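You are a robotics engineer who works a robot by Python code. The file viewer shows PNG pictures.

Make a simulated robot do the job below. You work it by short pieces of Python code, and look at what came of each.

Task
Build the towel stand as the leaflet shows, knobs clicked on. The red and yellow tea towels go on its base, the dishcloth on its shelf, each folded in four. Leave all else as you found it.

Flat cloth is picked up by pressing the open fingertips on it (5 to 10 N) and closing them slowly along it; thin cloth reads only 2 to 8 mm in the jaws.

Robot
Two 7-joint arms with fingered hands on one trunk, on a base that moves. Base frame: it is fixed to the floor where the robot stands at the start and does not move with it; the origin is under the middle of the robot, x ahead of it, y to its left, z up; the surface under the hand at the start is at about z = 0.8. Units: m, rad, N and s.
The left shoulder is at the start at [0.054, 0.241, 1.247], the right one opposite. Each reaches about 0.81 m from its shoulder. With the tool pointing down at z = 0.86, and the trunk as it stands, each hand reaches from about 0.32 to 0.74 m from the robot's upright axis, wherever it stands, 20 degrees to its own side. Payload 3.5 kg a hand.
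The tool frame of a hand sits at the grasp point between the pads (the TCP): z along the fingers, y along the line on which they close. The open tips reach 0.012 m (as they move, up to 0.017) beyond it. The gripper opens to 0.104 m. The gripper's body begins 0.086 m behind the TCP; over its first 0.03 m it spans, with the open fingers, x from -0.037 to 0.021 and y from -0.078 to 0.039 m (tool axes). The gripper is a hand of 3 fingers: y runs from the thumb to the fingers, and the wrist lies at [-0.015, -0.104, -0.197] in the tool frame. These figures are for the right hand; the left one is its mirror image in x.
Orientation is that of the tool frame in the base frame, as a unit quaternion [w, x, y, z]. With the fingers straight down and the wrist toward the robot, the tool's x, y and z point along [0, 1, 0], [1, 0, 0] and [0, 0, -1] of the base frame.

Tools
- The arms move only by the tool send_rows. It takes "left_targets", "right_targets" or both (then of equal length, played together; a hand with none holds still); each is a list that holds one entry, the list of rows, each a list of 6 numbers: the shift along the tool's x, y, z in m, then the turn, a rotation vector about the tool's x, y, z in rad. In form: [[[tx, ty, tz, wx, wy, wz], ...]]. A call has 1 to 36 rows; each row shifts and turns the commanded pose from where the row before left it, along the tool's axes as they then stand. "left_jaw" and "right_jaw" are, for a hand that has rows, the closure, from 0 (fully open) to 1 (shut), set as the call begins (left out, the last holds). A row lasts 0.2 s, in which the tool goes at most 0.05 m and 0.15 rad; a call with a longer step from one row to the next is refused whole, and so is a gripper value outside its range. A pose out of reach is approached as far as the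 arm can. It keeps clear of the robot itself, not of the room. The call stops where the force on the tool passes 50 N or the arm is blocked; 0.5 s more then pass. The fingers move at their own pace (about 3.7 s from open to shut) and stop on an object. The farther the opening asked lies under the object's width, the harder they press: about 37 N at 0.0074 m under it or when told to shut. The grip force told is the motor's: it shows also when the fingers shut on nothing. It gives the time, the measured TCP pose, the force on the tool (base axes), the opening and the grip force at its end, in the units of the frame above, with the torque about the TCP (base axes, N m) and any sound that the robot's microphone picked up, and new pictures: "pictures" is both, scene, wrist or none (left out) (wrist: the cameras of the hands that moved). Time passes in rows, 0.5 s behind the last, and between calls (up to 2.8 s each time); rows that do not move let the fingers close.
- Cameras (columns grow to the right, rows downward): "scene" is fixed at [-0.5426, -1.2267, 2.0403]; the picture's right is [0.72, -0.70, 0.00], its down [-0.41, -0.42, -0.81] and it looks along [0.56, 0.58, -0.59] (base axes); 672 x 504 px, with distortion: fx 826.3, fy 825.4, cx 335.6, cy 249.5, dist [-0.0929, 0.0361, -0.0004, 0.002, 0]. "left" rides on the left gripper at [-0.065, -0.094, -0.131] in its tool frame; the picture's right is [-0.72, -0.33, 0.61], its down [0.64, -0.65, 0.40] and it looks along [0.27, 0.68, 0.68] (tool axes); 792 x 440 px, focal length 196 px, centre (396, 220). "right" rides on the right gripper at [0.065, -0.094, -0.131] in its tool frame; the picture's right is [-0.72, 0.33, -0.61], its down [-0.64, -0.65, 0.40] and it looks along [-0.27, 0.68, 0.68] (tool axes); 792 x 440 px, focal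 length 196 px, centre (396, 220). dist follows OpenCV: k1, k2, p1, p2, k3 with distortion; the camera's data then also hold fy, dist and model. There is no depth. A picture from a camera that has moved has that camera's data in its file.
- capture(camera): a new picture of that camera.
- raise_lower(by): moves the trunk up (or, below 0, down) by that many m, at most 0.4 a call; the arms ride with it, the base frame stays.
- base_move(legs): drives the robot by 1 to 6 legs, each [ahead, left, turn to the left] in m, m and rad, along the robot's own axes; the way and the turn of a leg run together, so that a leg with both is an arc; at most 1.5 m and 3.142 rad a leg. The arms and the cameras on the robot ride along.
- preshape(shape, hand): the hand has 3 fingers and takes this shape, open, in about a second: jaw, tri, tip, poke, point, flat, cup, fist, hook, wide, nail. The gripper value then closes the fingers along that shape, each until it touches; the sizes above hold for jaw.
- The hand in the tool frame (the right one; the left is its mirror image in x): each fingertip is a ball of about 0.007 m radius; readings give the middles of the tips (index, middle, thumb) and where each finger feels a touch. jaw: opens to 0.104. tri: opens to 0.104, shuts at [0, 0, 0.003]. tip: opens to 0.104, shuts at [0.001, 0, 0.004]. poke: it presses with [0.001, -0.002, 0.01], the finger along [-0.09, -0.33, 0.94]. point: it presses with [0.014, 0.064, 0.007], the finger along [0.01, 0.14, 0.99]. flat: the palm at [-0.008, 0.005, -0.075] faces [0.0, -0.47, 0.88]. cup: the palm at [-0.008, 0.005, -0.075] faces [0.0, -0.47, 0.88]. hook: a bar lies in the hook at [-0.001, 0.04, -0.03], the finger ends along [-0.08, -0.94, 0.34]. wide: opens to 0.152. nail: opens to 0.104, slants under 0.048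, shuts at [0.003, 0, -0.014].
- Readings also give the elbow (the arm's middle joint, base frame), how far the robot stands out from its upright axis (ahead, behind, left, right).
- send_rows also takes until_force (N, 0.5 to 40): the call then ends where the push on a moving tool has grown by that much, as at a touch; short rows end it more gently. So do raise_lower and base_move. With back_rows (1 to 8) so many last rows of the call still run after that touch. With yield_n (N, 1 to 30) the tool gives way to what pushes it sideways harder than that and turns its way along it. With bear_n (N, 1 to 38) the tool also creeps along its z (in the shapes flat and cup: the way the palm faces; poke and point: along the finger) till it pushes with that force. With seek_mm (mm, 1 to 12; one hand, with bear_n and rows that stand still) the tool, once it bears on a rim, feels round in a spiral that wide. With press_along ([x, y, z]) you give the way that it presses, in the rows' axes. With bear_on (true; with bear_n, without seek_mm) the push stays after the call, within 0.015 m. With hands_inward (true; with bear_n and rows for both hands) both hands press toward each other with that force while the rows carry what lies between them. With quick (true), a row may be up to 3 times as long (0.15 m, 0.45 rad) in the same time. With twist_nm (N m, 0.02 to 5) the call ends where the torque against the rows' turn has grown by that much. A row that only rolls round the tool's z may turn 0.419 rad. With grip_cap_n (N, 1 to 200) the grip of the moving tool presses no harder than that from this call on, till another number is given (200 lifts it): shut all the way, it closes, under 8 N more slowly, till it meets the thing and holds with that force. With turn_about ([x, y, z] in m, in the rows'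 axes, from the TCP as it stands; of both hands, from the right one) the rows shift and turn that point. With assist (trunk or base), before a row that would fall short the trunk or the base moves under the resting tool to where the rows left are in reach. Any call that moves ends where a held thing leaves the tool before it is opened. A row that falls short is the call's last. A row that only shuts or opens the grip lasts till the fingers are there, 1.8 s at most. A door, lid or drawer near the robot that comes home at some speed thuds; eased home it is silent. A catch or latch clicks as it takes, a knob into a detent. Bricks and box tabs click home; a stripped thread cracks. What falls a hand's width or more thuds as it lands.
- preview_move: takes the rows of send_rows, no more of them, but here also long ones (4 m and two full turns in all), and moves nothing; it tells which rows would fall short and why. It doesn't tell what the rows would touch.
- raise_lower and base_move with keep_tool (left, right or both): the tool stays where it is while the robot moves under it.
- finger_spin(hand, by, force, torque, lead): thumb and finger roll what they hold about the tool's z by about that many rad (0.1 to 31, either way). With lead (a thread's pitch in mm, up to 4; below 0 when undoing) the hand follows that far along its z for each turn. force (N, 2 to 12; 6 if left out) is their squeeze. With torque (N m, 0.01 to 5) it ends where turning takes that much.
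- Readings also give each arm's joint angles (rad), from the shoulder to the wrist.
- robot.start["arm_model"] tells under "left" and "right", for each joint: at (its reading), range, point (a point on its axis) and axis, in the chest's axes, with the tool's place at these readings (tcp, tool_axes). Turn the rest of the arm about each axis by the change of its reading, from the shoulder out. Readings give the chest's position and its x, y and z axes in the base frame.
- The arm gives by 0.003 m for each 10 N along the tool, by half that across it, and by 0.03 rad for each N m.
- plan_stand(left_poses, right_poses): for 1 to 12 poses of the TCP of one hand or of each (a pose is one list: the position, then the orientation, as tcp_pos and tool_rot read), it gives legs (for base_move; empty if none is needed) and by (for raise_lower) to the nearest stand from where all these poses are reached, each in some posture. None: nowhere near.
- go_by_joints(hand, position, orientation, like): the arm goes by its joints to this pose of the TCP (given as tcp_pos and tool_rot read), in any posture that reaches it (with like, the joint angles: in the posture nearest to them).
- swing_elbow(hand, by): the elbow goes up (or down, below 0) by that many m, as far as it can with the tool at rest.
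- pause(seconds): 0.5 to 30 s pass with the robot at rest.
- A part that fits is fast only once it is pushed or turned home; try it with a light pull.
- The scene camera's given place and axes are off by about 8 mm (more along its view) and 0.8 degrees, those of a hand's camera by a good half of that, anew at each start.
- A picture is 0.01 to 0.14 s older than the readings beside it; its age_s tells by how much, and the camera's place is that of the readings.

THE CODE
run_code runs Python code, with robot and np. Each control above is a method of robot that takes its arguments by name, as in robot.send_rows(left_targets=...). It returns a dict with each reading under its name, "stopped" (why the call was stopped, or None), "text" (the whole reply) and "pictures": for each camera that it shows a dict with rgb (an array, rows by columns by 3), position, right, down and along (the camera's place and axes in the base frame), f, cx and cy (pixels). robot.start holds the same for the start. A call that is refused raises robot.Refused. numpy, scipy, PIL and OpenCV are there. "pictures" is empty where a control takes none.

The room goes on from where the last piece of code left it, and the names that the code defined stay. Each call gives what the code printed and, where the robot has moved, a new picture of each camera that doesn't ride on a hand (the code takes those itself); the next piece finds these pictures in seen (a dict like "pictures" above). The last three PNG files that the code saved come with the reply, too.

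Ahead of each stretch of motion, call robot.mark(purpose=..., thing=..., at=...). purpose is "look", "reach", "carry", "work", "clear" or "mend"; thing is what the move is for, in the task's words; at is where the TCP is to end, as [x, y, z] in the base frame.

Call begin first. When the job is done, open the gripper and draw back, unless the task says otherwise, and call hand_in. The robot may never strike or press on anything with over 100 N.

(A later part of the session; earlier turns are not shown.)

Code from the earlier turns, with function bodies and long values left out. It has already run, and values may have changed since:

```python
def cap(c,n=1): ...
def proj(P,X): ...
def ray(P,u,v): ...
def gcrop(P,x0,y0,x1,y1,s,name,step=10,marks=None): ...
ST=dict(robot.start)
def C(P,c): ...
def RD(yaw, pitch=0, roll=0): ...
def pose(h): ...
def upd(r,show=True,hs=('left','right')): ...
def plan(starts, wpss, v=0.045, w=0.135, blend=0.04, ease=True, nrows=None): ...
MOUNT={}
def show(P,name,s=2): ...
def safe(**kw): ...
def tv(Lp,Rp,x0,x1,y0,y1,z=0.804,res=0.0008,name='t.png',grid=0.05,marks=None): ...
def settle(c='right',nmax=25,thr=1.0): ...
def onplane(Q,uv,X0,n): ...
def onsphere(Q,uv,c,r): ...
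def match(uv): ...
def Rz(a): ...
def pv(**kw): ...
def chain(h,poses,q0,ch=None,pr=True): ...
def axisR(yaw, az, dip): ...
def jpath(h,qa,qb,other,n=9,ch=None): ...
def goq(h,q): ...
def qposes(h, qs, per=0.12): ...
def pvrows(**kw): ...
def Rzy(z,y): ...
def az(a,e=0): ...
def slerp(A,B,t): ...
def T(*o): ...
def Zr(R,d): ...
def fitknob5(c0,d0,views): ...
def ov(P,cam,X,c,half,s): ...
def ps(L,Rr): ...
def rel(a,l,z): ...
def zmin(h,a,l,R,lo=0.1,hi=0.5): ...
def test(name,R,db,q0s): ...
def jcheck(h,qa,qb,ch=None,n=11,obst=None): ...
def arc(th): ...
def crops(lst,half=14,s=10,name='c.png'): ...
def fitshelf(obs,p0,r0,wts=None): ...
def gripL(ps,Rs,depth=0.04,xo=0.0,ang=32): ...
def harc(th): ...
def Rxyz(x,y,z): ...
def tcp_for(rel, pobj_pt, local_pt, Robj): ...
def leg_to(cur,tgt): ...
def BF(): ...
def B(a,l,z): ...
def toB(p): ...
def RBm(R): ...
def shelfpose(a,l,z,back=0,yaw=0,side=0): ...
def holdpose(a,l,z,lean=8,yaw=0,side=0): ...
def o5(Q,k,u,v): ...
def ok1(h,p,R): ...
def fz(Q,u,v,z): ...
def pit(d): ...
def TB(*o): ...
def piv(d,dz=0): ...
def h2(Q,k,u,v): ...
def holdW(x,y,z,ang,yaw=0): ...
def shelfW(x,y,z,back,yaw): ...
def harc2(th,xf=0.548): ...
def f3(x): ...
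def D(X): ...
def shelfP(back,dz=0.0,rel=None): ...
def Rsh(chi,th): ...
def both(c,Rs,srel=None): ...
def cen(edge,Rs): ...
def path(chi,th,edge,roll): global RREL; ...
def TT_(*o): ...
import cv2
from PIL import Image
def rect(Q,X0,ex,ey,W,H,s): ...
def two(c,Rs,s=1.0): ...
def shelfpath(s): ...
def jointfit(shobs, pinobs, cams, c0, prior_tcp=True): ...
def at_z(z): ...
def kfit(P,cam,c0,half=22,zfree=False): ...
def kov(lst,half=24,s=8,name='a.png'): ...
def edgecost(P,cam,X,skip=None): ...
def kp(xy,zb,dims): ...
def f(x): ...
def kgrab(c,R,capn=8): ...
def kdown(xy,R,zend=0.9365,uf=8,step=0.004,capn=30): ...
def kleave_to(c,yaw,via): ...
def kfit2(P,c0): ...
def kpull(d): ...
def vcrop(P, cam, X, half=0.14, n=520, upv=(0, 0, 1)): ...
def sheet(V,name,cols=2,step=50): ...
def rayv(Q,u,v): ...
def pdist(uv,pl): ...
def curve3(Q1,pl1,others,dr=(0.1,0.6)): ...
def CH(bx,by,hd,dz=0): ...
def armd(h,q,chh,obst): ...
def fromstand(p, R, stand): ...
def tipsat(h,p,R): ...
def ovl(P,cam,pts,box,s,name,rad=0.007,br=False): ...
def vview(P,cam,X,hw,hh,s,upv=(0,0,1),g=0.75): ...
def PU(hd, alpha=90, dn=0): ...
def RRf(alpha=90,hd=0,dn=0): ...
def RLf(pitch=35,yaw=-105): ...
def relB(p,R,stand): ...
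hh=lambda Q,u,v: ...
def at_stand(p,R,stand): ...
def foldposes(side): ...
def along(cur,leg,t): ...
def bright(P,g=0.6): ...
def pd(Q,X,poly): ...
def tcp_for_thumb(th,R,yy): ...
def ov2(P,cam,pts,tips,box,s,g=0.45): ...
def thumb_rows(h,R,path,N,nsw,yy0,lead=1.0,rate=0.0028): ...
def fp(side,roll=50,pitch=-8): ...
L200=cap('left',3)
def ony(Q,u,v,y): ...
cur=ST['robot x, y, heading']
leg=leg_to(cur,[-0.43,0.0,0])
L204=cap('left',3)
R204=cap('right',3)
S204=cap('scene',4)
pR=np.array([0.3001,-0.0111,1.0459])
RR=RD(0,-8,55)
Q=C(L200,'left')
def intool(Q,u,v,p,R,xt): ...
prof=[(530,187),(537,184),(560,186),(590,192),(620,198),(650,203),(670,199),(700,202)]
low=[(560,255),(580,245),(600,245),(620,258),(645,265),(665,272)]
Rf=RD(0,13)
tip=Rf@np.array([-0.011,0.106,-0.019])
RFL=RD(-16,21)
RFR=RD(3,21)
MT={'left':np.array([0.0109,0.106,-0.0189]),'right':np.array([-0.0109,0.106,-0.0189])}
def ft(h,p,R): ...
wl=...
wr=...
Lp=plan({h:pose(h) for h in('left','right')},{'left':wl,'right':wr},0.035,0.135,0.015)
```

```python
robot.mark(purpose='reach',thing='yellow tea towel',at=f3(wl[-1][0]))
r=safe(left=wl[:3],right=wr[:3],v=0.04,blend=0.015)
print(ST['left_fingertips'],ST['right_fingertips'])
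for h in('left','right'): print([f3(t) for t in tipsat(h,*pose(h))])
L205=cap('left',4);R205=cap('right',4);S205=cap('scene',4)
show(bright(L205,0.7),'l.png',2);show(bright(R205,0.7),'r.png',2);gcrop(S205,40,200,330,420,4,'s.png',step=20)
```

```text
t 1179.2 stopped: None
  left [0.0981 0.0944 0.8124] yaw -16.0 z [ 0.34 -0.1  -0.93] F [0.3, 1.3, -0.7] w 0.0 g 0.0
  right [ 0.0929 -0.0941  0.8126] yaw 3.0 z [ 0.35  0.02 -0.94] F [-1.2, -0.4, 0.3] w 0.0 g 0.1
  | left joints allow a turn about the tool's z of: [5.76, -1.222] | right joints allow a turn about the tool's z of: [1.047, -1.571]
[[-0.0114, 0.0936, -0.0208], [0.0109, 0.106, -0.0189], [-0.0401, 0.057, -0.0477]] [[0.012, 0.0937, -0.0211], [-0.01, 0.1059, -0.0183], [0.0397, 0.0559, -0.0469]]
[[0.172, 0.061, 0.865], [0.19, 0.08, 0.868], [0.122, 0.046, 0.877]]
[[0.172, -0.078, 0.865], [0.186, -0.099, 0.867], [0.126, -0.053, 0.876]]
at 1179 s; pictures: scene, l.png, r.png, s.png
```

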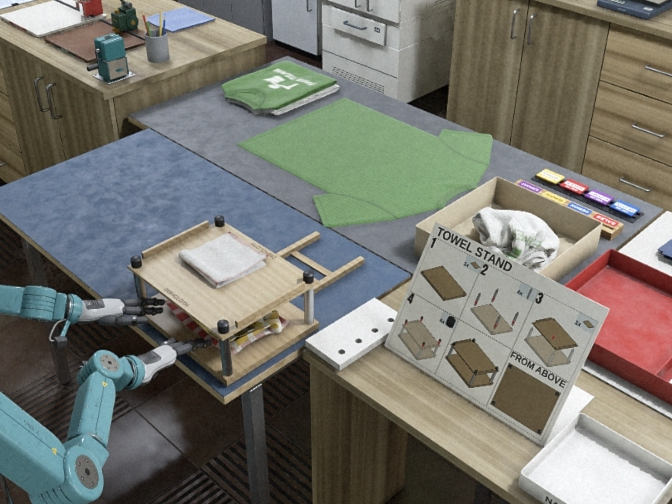

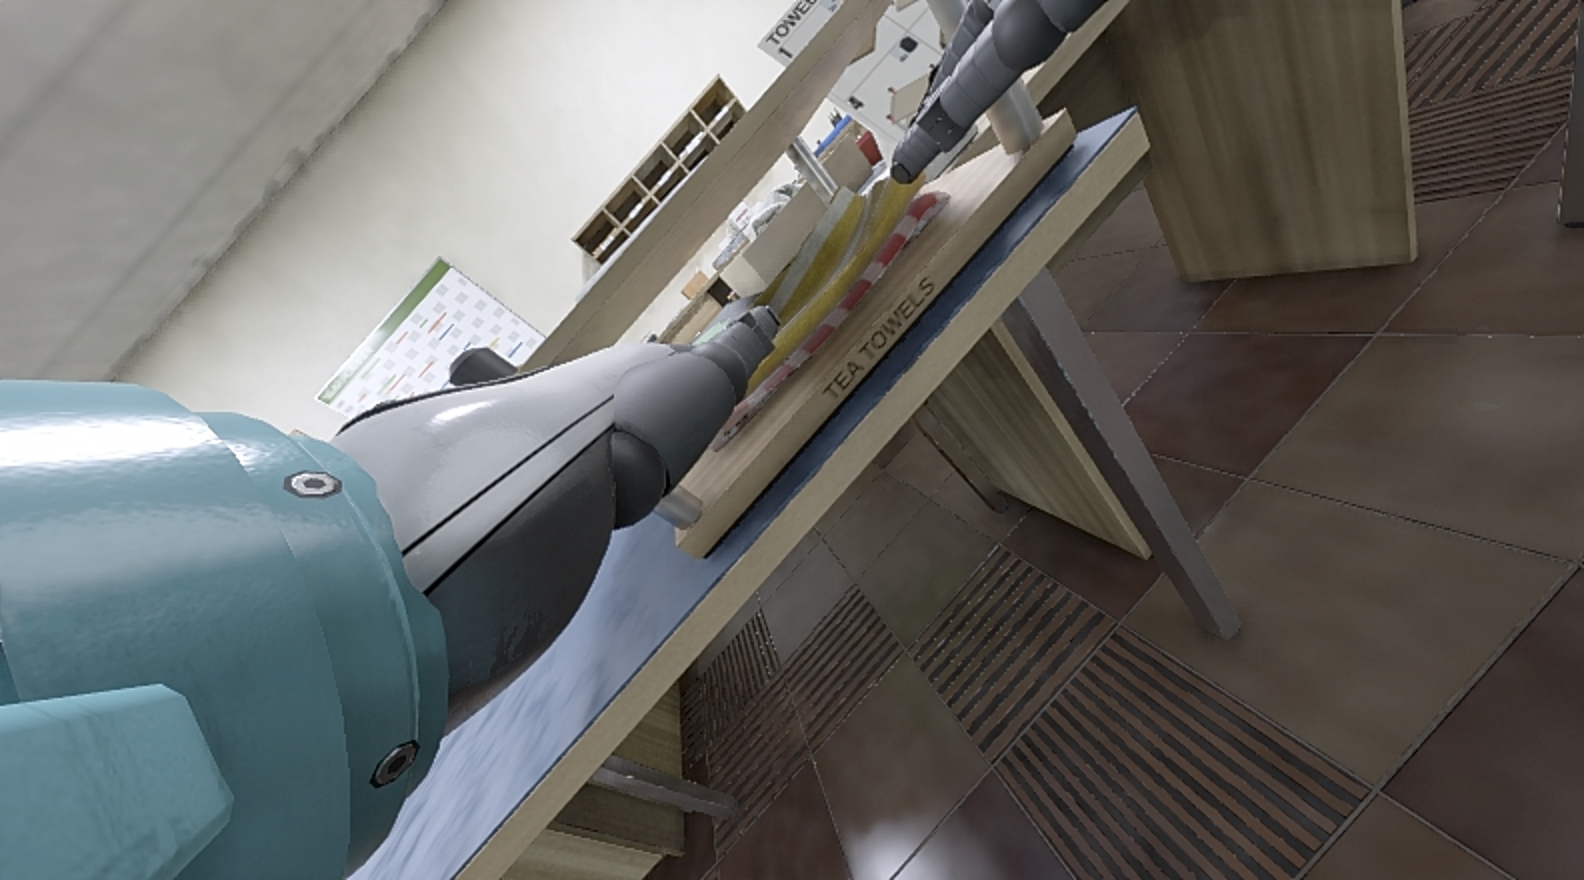

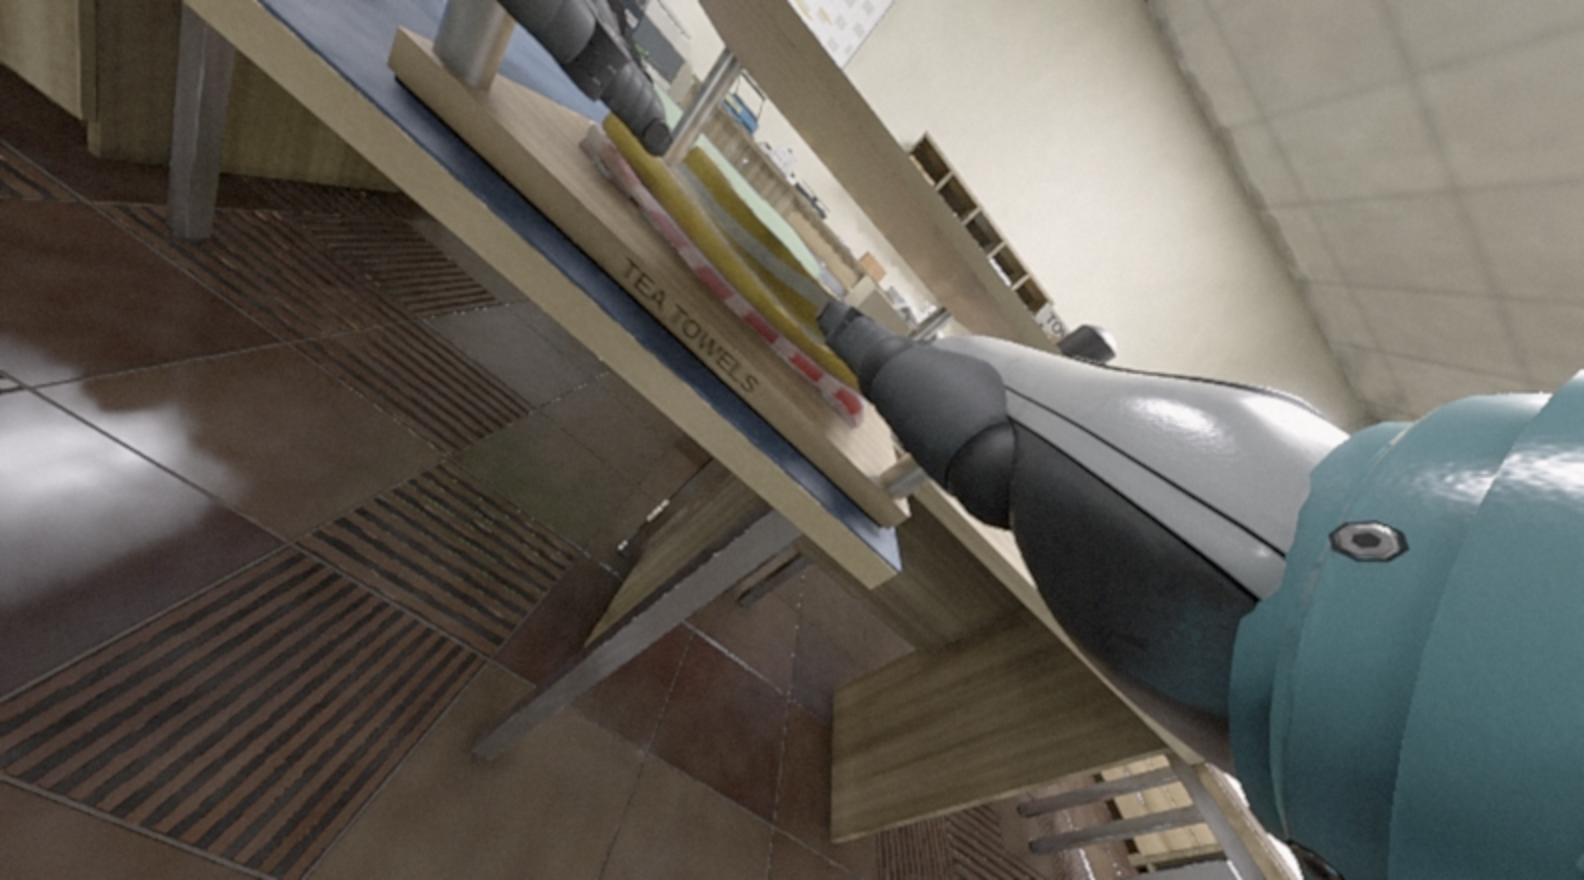

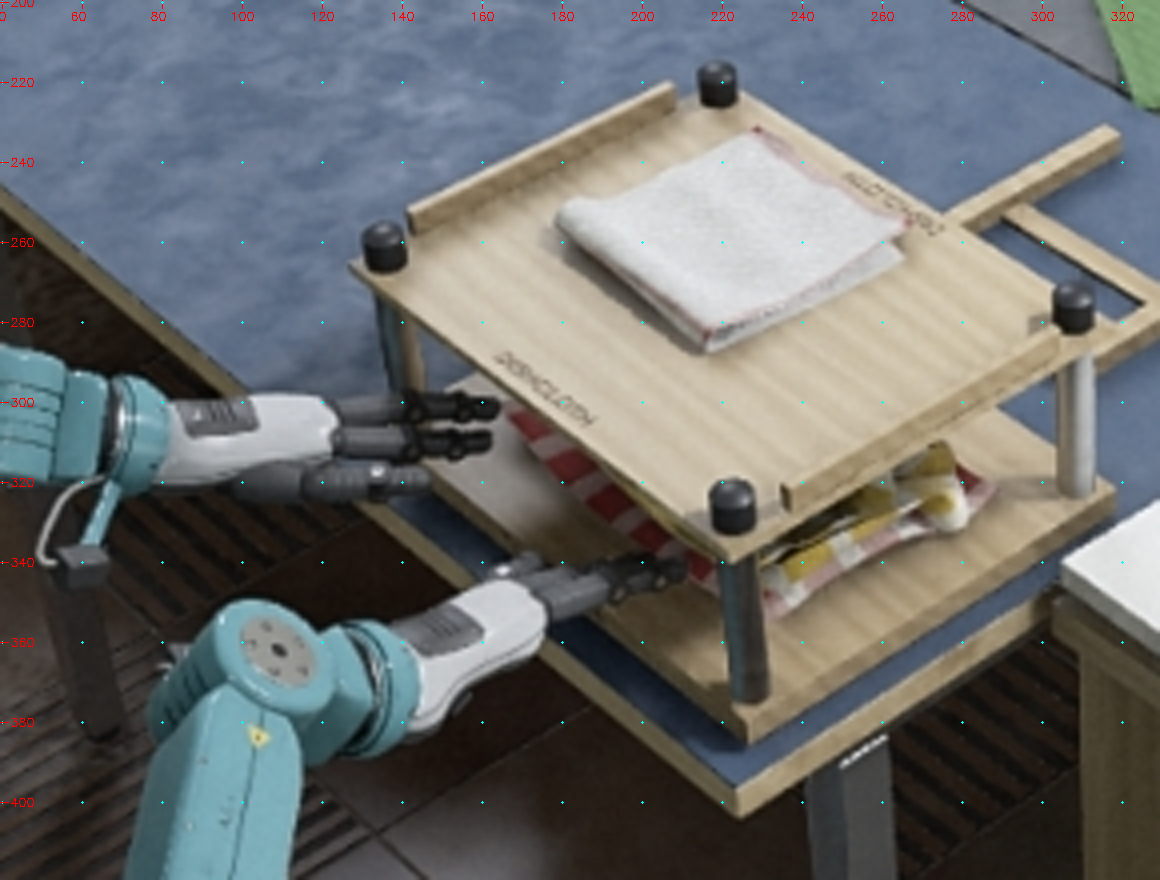

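```python
wl=[ft('left',p,RFL) for p in[(0.262,0.07,0.868),(0.276,0.07,0.862),(0.276,0.07,0.850)]]
wr=[ft('right',p,RFR) for p in[(0.25,-0.10,0.868),(0.263,-0.10,0.862),(0.263,-0.10,0.848)]]
robot.mark(purpose='reach',thing='yellow tea towel',at=f3(wl[-1][0]))
r=safe(left=wl,right=wr,v=0.014,blend=0.006,until_force=5)
for h in('left','right'): print([f3(t) for t in tipsat(h,*pose(h))])
L206=cap('left',4);R206=cap('right',4);S206=cap('scene',4)
gcrop(bright(L206,0.7),350,20,560,240,5,'l.png');gcrop(bright(R206,0.7),240,0,460,240,5,'r.png');gcrop(bright(S206,0.8),140,270,320,390,7,'s.png',step=20)
```

```text
t 1184.3 stopped: None
  left [0.185  0.085  0.7944] yaw -15.9 z [ 0.34 -0.1  -0.93] F [0.2, 1.2, 0.3] w 0.0 g 0.1
  right [ 0.1707 -0.0946  0.7928] yaw 3.0 z [ 0.36  0.02 -0.93] F [-1.7, 0.8, 1.7] w 0.0 g 0.1
  | left joints allow a turn about the tool's z of: [1.222, -1.571] | right joints allow a turn about the tool's z of: [1.396, -1.745]
[[0.258, 0.052, 0.849], [0.277, 0.07, 0.85], [0.209, 0.037, 0.859]]
[[0.25, -0.079, 0.846], [0.263, -0.1, 0.848], [0.204, -0.053, 0.857]]
at 1184 s; pictures: scene, l.png, r.png, s.png
```

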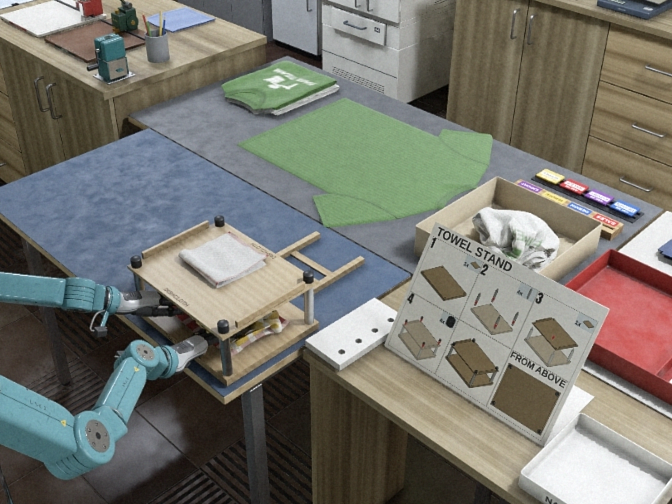

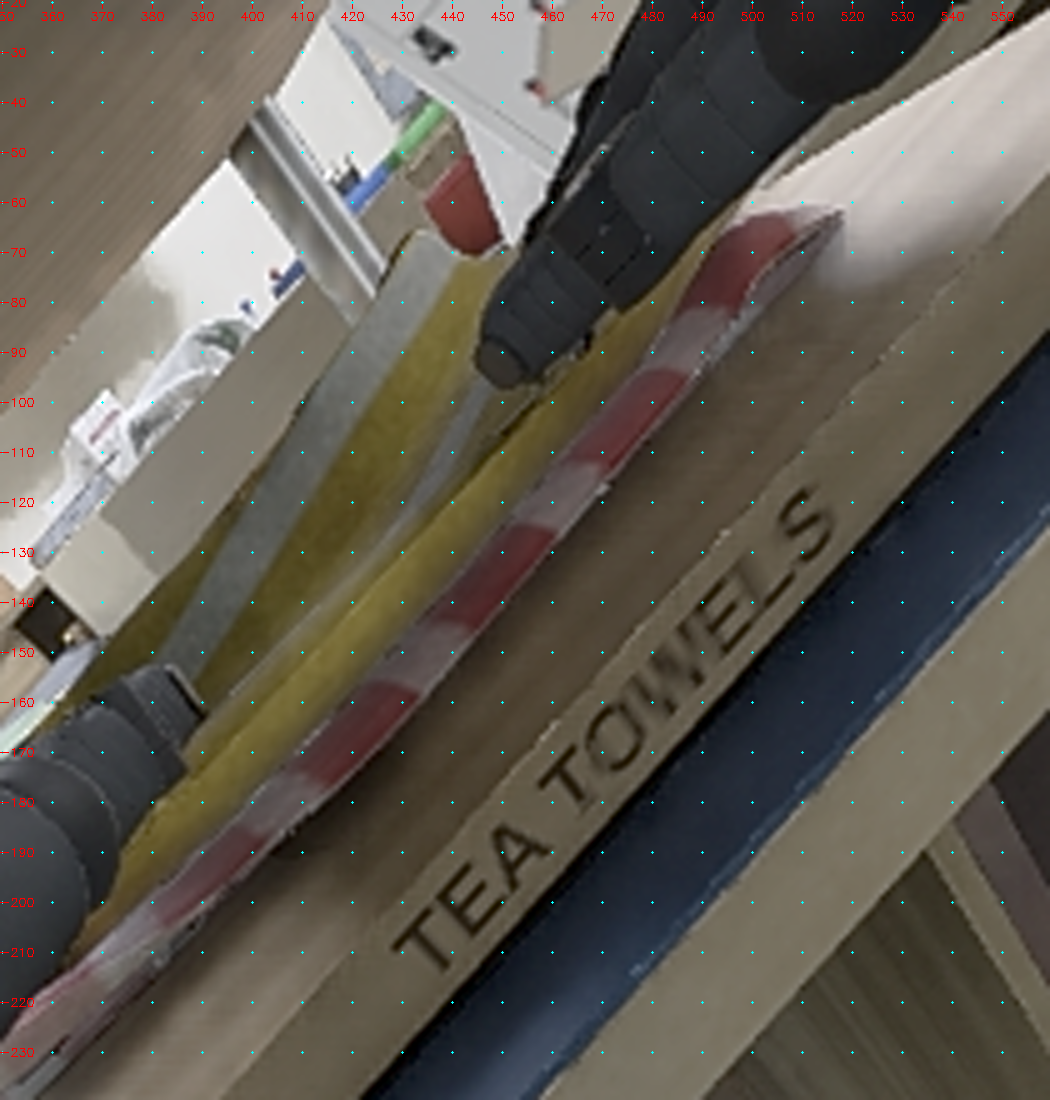

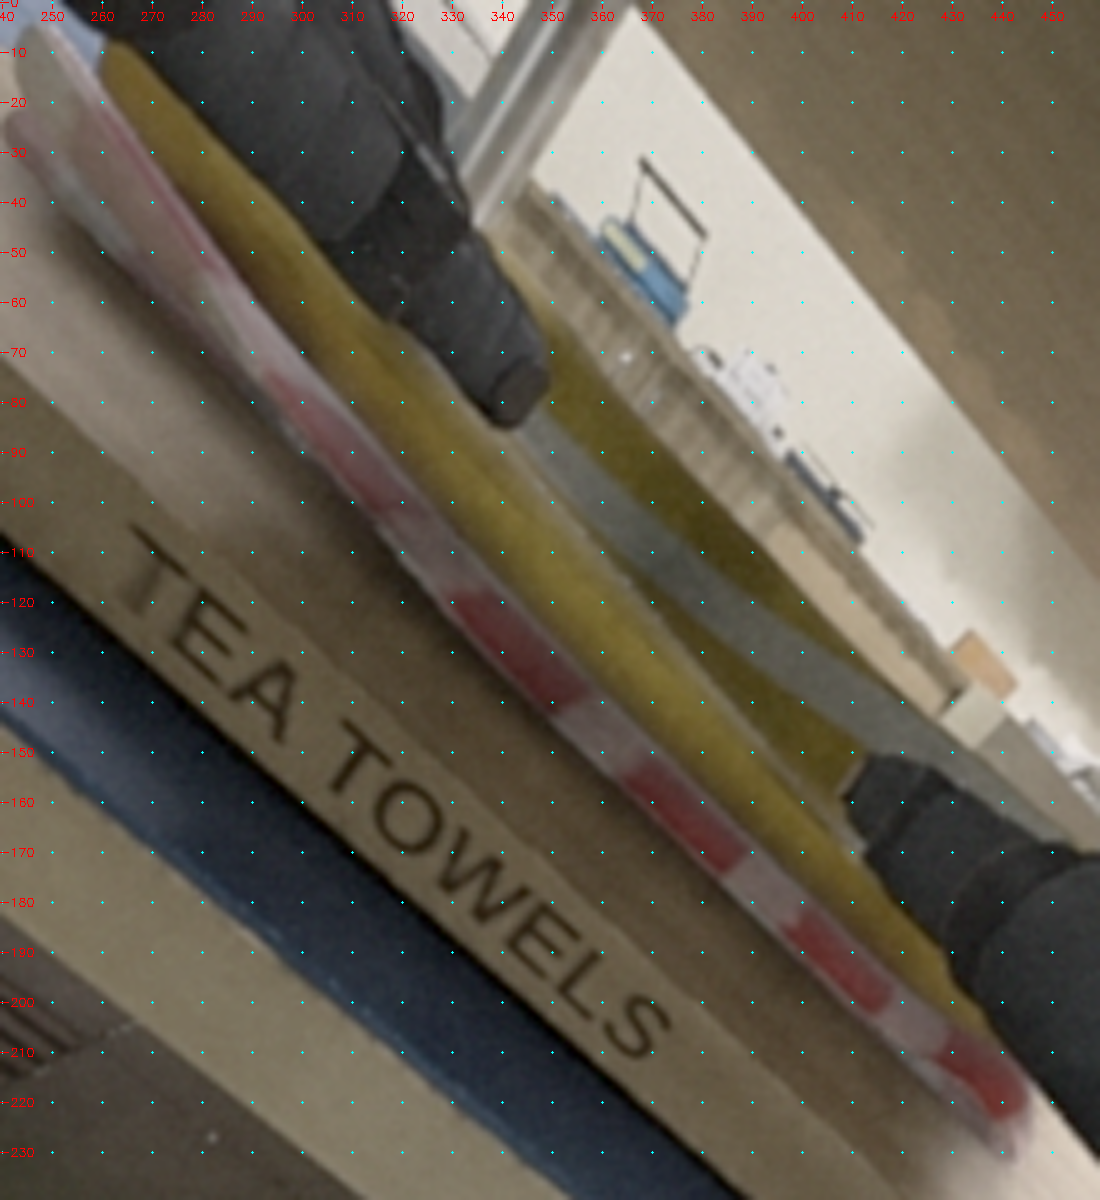

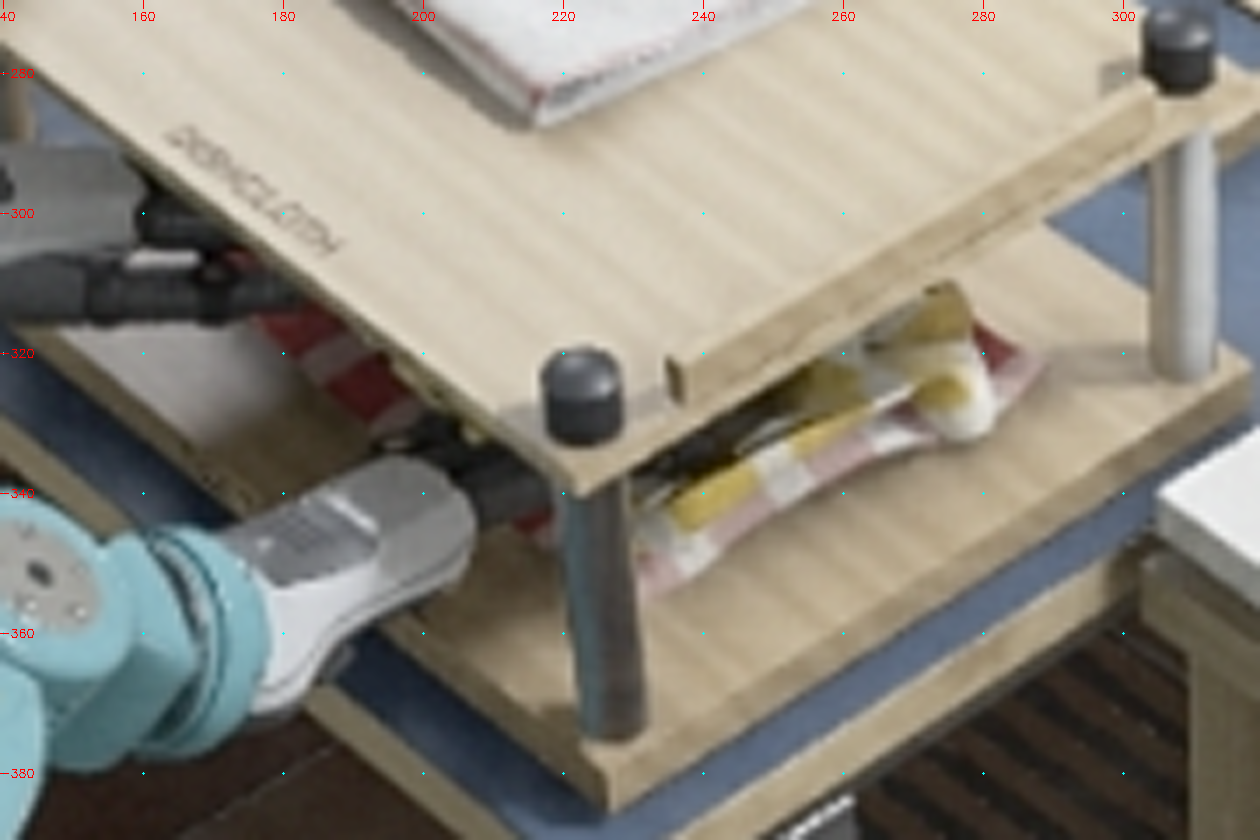

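```python
def front(P,cam,x,name=None,y0=-0.16,y1=0.16,z0=0.81,z1=0.90,res=0.0002,g=0.6):
    Q=C(P,cam);ys=np.arange(y1,y0,-res);zs=np.arange(z1,z0,-res);Y,Z=np.meshgrid(ys,zs)
    uv,_=proj(Q,np.stack([np.full(Y.size,x),Y.ravel(),Z.ravel()],1))
    a=cv2.remap(bright(P,g)['rgb'],uv[:,0].reshape(Y.shape).astype(np.float32),uv[:,1].reshape(Y.shape).astype(np.float32),cv2.INTER_CUBIC).copy()
    for z in np.arange(0.82,z1,0.01):
        r_=int((z1-z)/res);a[r_,::6]=(0,255,255);cv2.putText(a,'%.2f'%z,(2,r_-2),0,0.45,(255,0,0),1)
    for y in np.arange(-0.14,0.15,0.02):
        c=int((y1-y)/res);a[::8,c]=(0,255,255);cv2.putText(a,'%.2f'%y,(c+2,12),0,0.45,(255,0,0),1)
    if name: Image.fromarray(a).save(name)
    return a
wl=[ft('left',(0.258,0.07,0.850),RFL)];wr=[ft('right',(0.245,-0.10,0.848),RFR)]
robot.mark(purpose='work',thing='yellow tea towel',at=f3(ft('left',(0.24,0.07,0.85),RFL)[0]))
r=safe(left=wl,right=wr,v=0.006)
L207=cap('left',4);R207=cap('right',4);S207=cap('scene',4)
Image.fromarray(np.vstack([front(L206,'left',0.34),front(L207,'left',0.34)])).save('l.png')
Image.fromarray(np.vstack([front(R206,'right',0.34),front(R207,'right',0.34)])).save('r.png')
Image.fromarray(np.vstack([gcrop(bright(S,0.8),160,295,310,365,9,None) for S in(S206,S207)])).save('s.png')
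```

```text
t 1185.6 stopped: None
  left [0.1673 0.0856 0.7954] yaw -16.1 z [ 0.35 -0.1  -0.93] F [1.2, 0.9, -1.2] w 0.0 g 0.0
  right [ 0.153  -0.0936  0.7928] yaw 3.0 z [ 0.36  0.02 -0.93] F [-0.7, 0.0, -0.2] w 0.0 g 0.1
  | left joints allow a turn about the tool's z of: [1.396, -1.396] | right joints allow a turn about the tool's z of: [1.571, -2.094]
at 1186 s; pictures: scene, l.png, r.png, s.png
```

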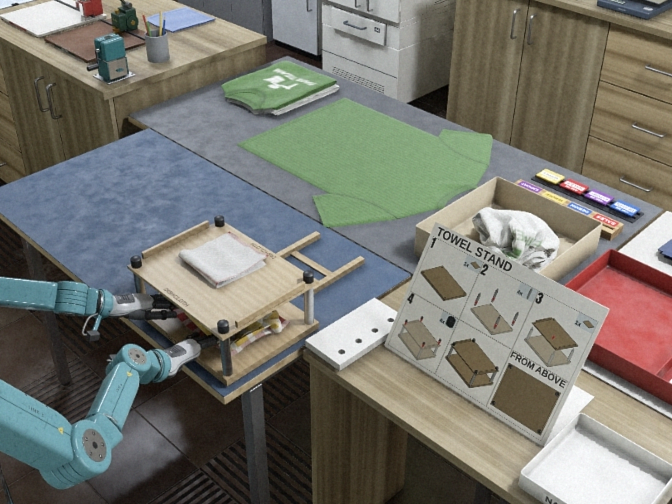

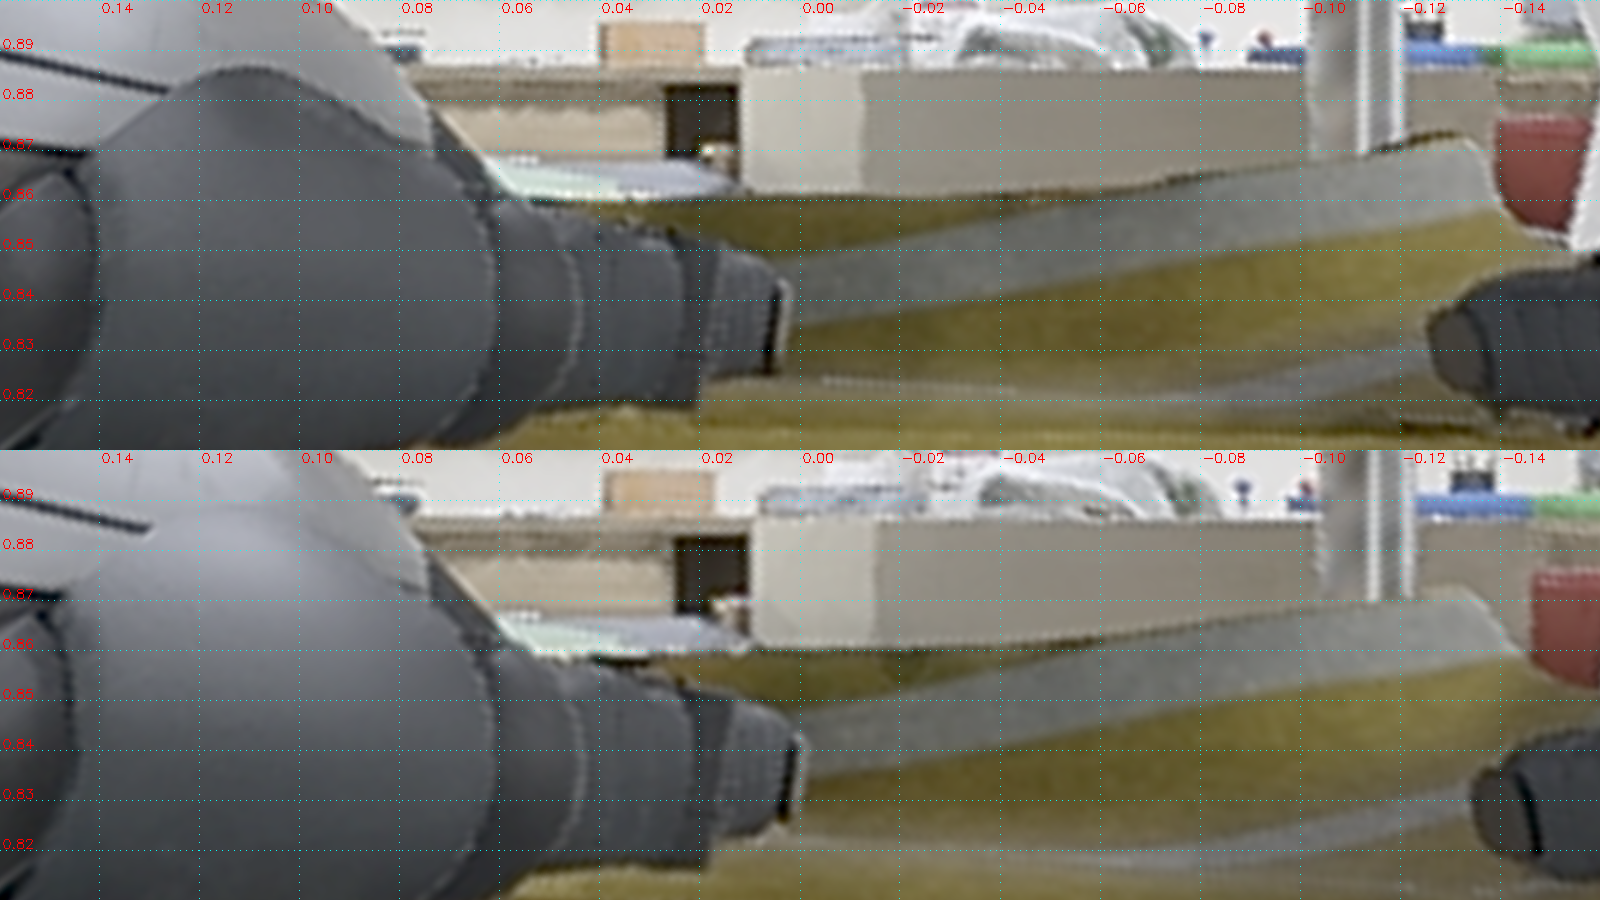

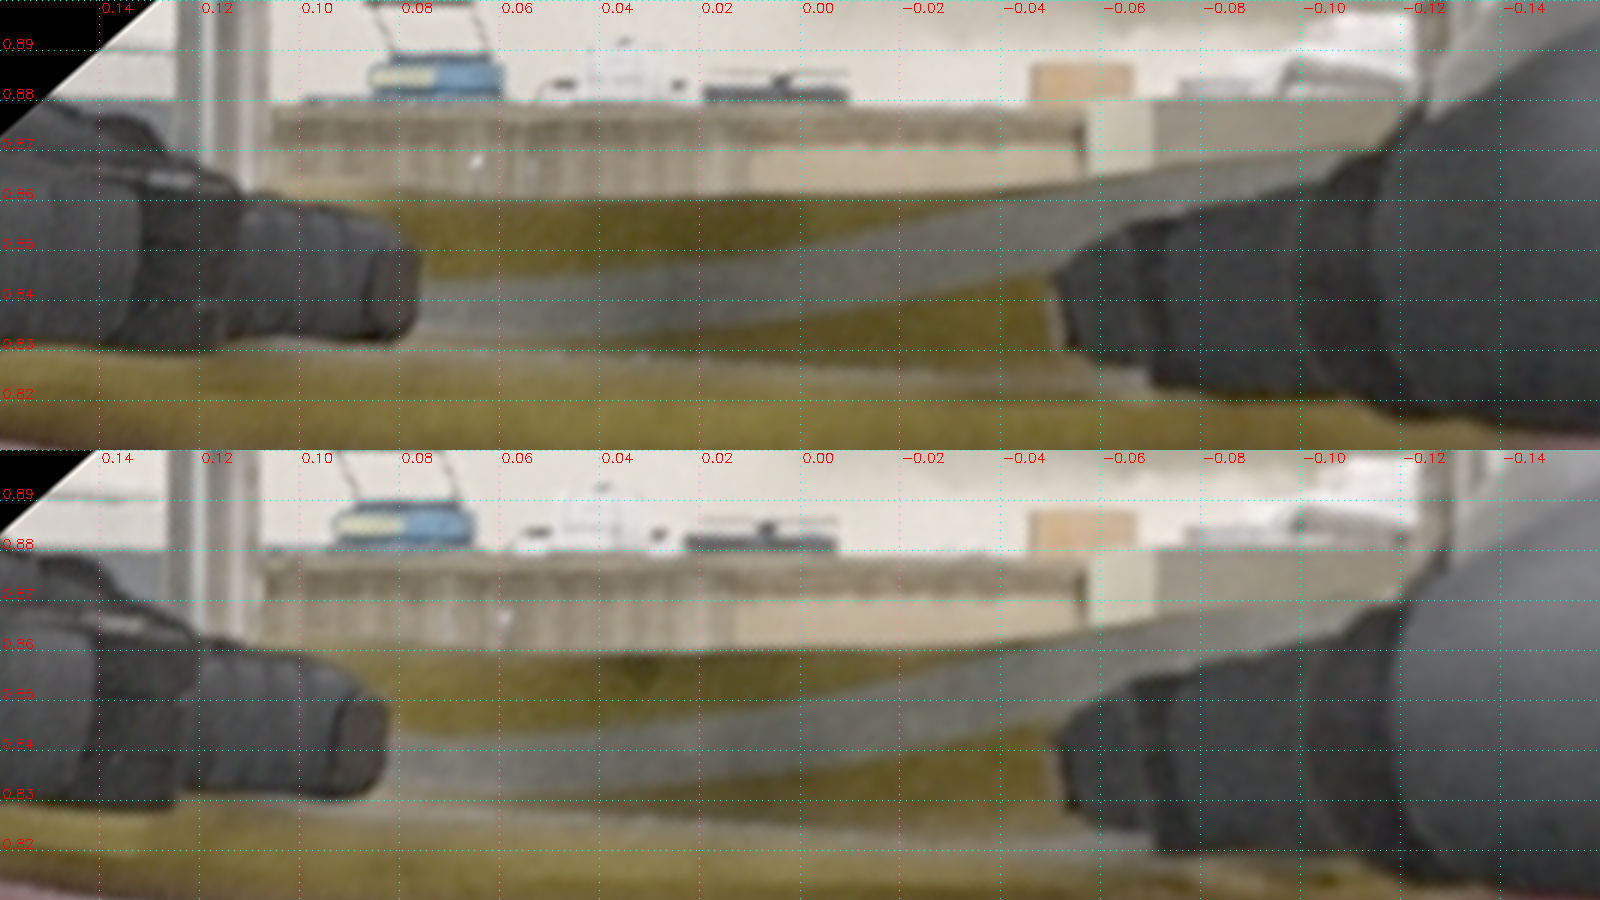

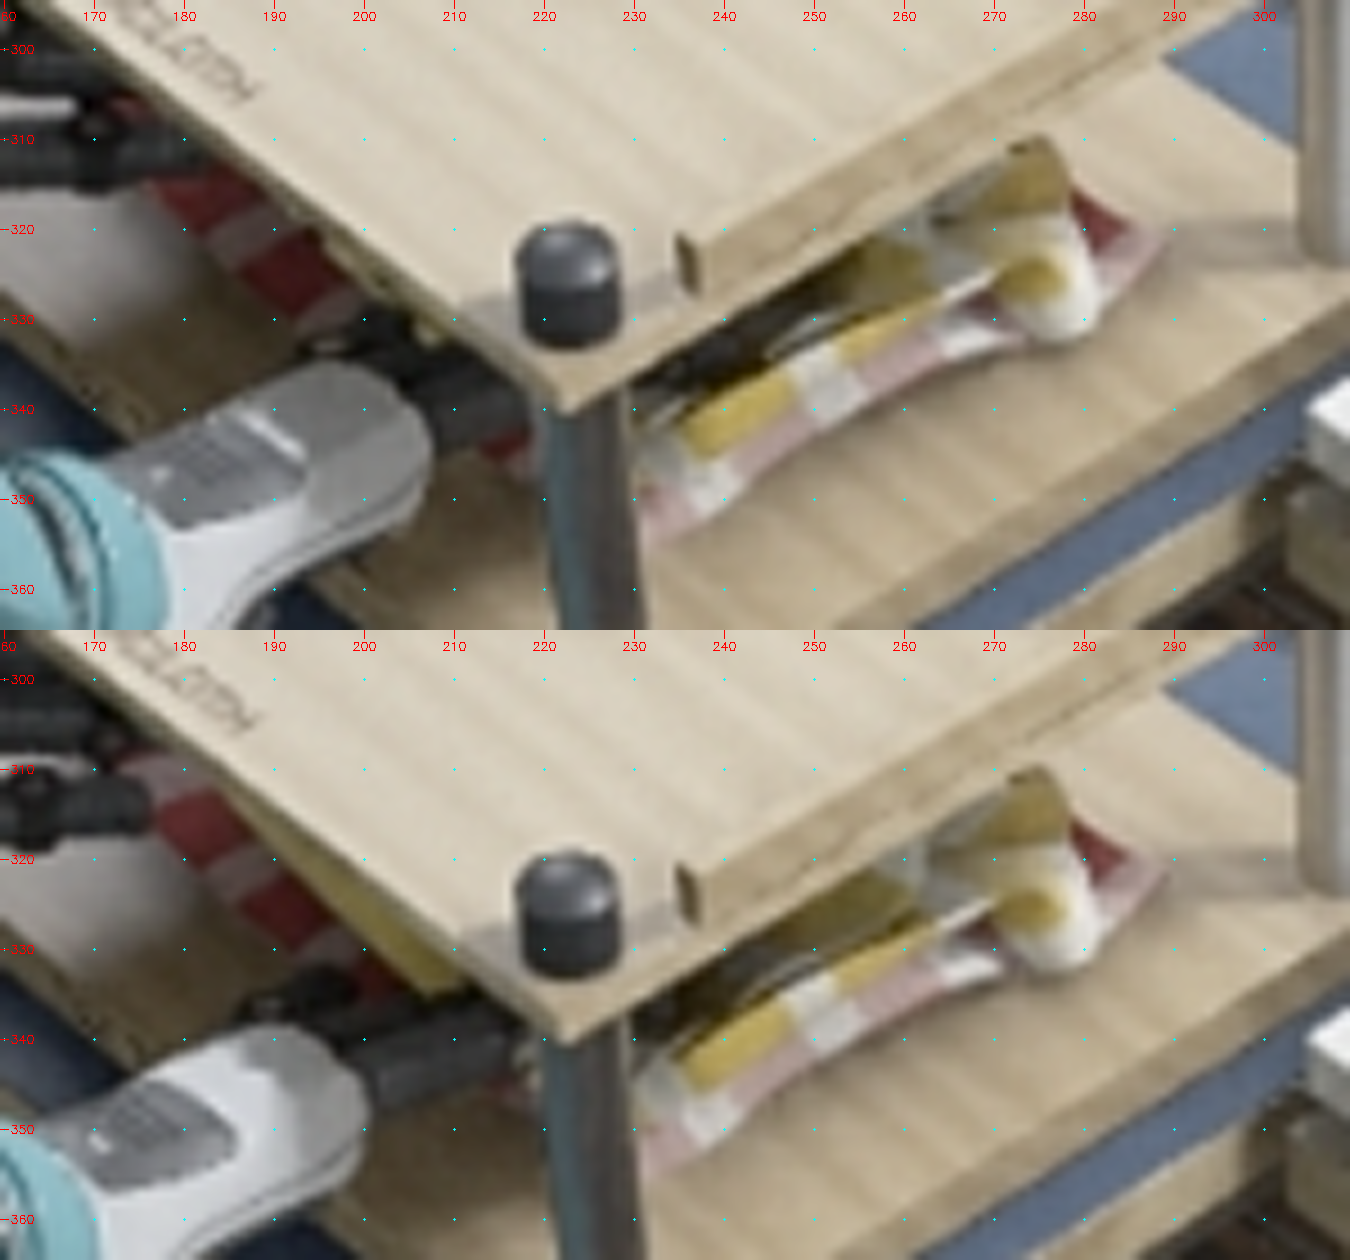

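```python
Image.fromarray(np.vstack([front(P_,'left',0.225,z0=0.805,z1=0.875) for P_ in(L205,L206,L207)])).save('l.png')
Image.fromarray(np.vstack([front(P_,'right',0.225,z0=0.805,z1=0.875) for P_ in(R205,R206,R207)])).save('r.png')
```

```text
at 1186 s; pictures: l.png, r.png
```

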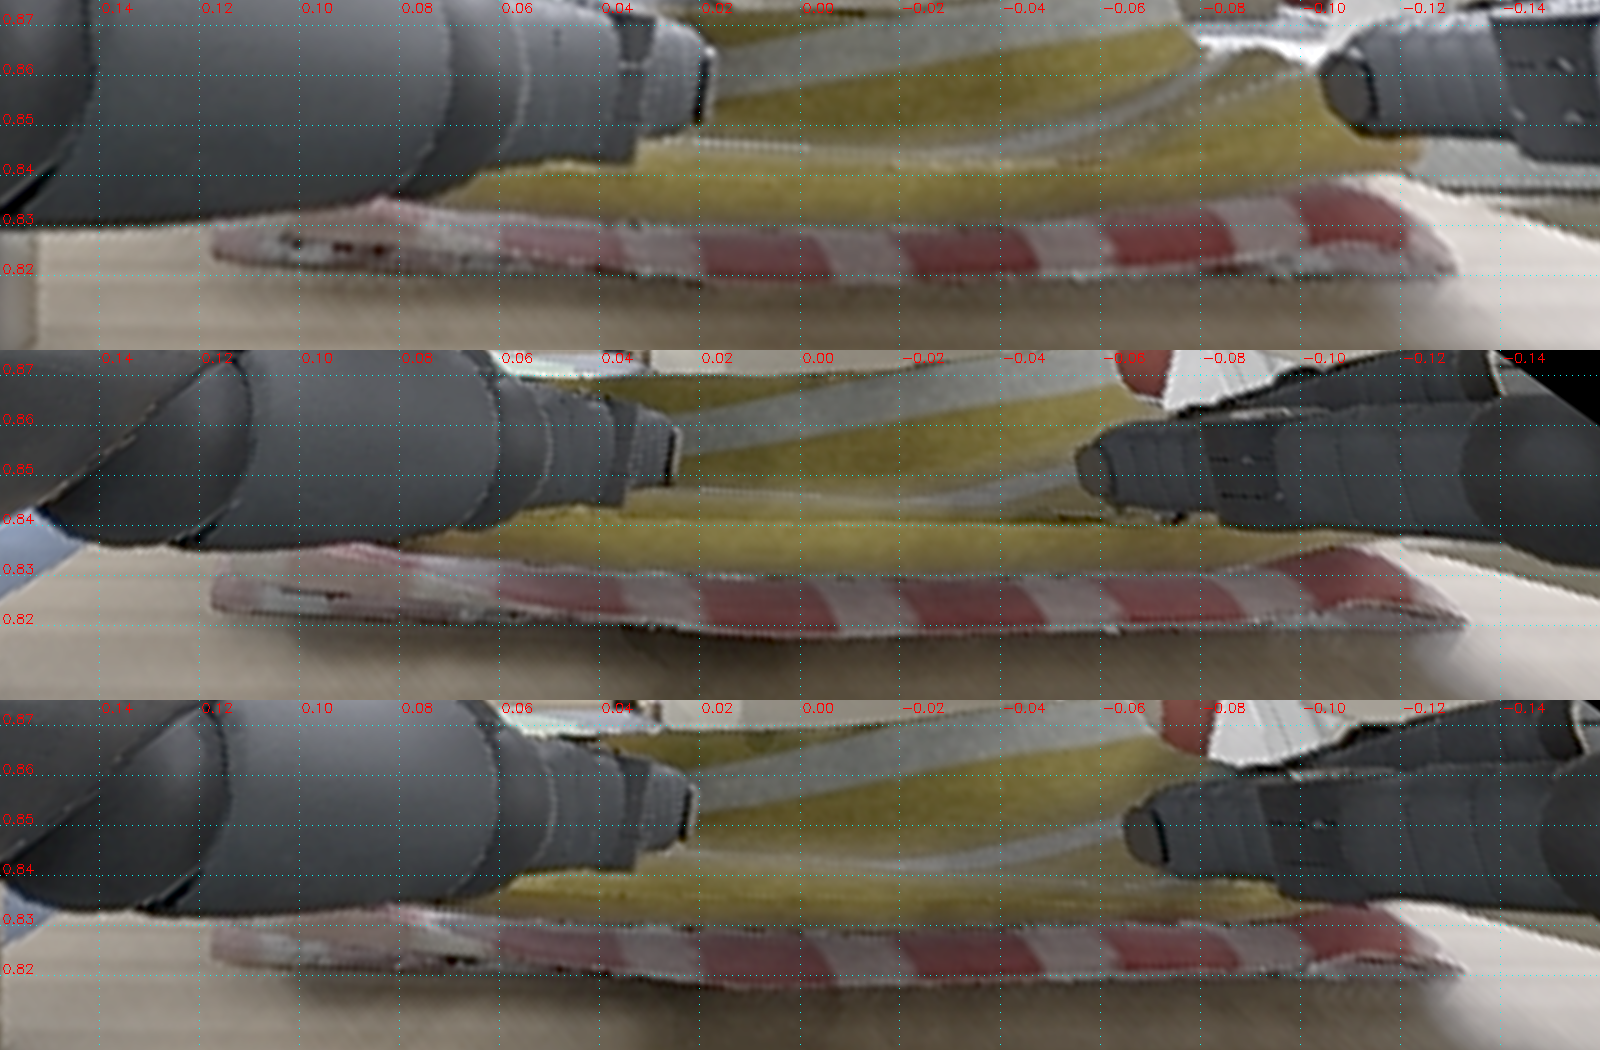

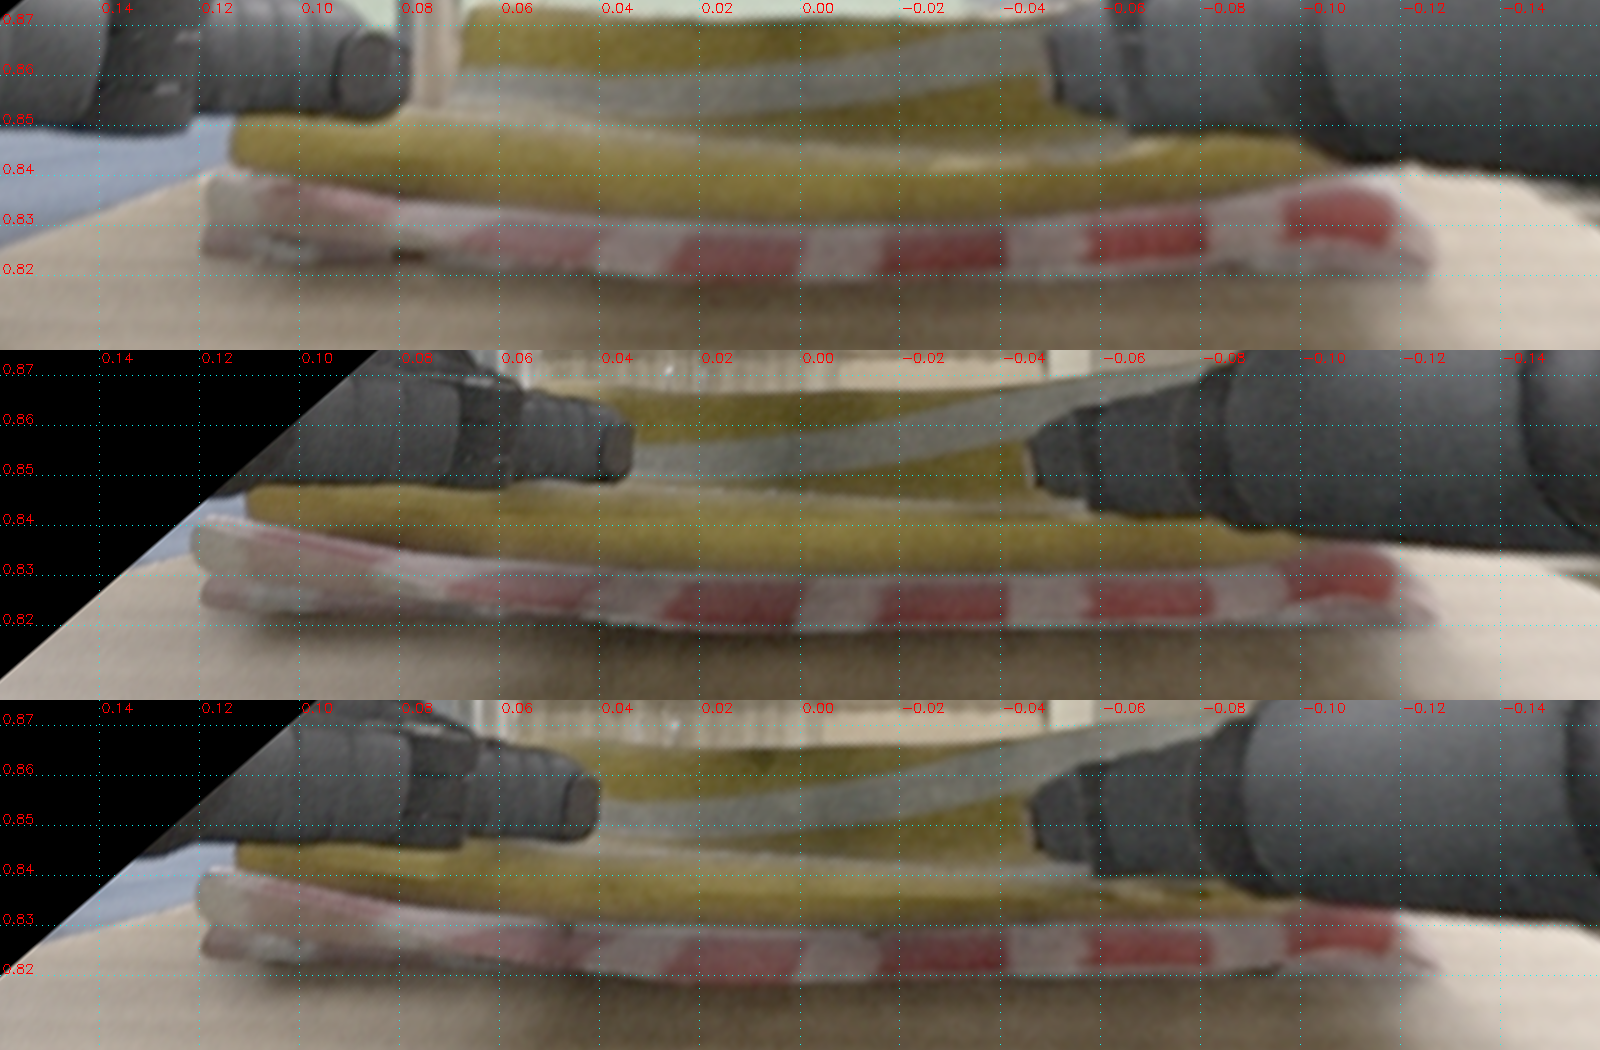

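```python
wl=[ft('left',(0.257,0.07,0.847),RFL),ft('left',(0.246,0.07,0.847),RFL)];wr=[ft('right',(0.244,-0.10,0.845),RFR),ft('right',(0.233,-0.10,0.845),RFR)]
robot.mark(purpose='work',thing='yellow tea towel',at=f3(wl[-1][0]))
r=safe(left=wl,right=wr,v=0.004,blend=0.001,ease=False)
for h in('left','right'): print([f3(t) for t in tipsat(h,*pose(h))])
L208=cap('left',4);R208=cap('right',4);S208=cap('scene',4)
Image.fromarray(np.vstack([front(L207,'left',0.34),front(L208,'left',0.34),front(L208,'left',0.225,z0=0.805,z1=0.875)])).save('l.png')
Image.fromarray(np.vstack([front(R207,'right',0.34),front(R208,'right',0.34),front(R208,'right',0.225,z0=0.805,z1=0.875)])).save('r.png')
Image.fromarray(np.vstack([gcrop(bright(S,0.8),160,295,310,365,9,None) for S in(S207,S208)])).save('s.png')
```

```text
t 1186.8 stopped: None
  left [0.1539 0.0849 0.7909] yaw -15.9 z [ 0.34 -0.1  -0.93] F [0.8, 0.9, 0.1] w 0.0 g 0.0
  right [ 0.1408 -0.0939  0.789 ] yaw 3.0 z [ 0.36  0.02 -0.93] F [-1.0, 0.4, 0.9] w 0.0 g 0.1
  | left joints allow a turn about the tool's z of: [1.571, -1.222] | right joints allow a turn about the tool's z of: [1.222, -2.094]
[[0.227, 0.053, 0.845], [0.246, 0.07, 0.846], [0.178, 0.037, 0.856]]
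[[0.22, -0.078, 0.842], [0.234, -0.1, 0.846], [0.174, -0.052, 0.853]]
at 1187 s; pictures: scene, l.png, r.png, s.png
```

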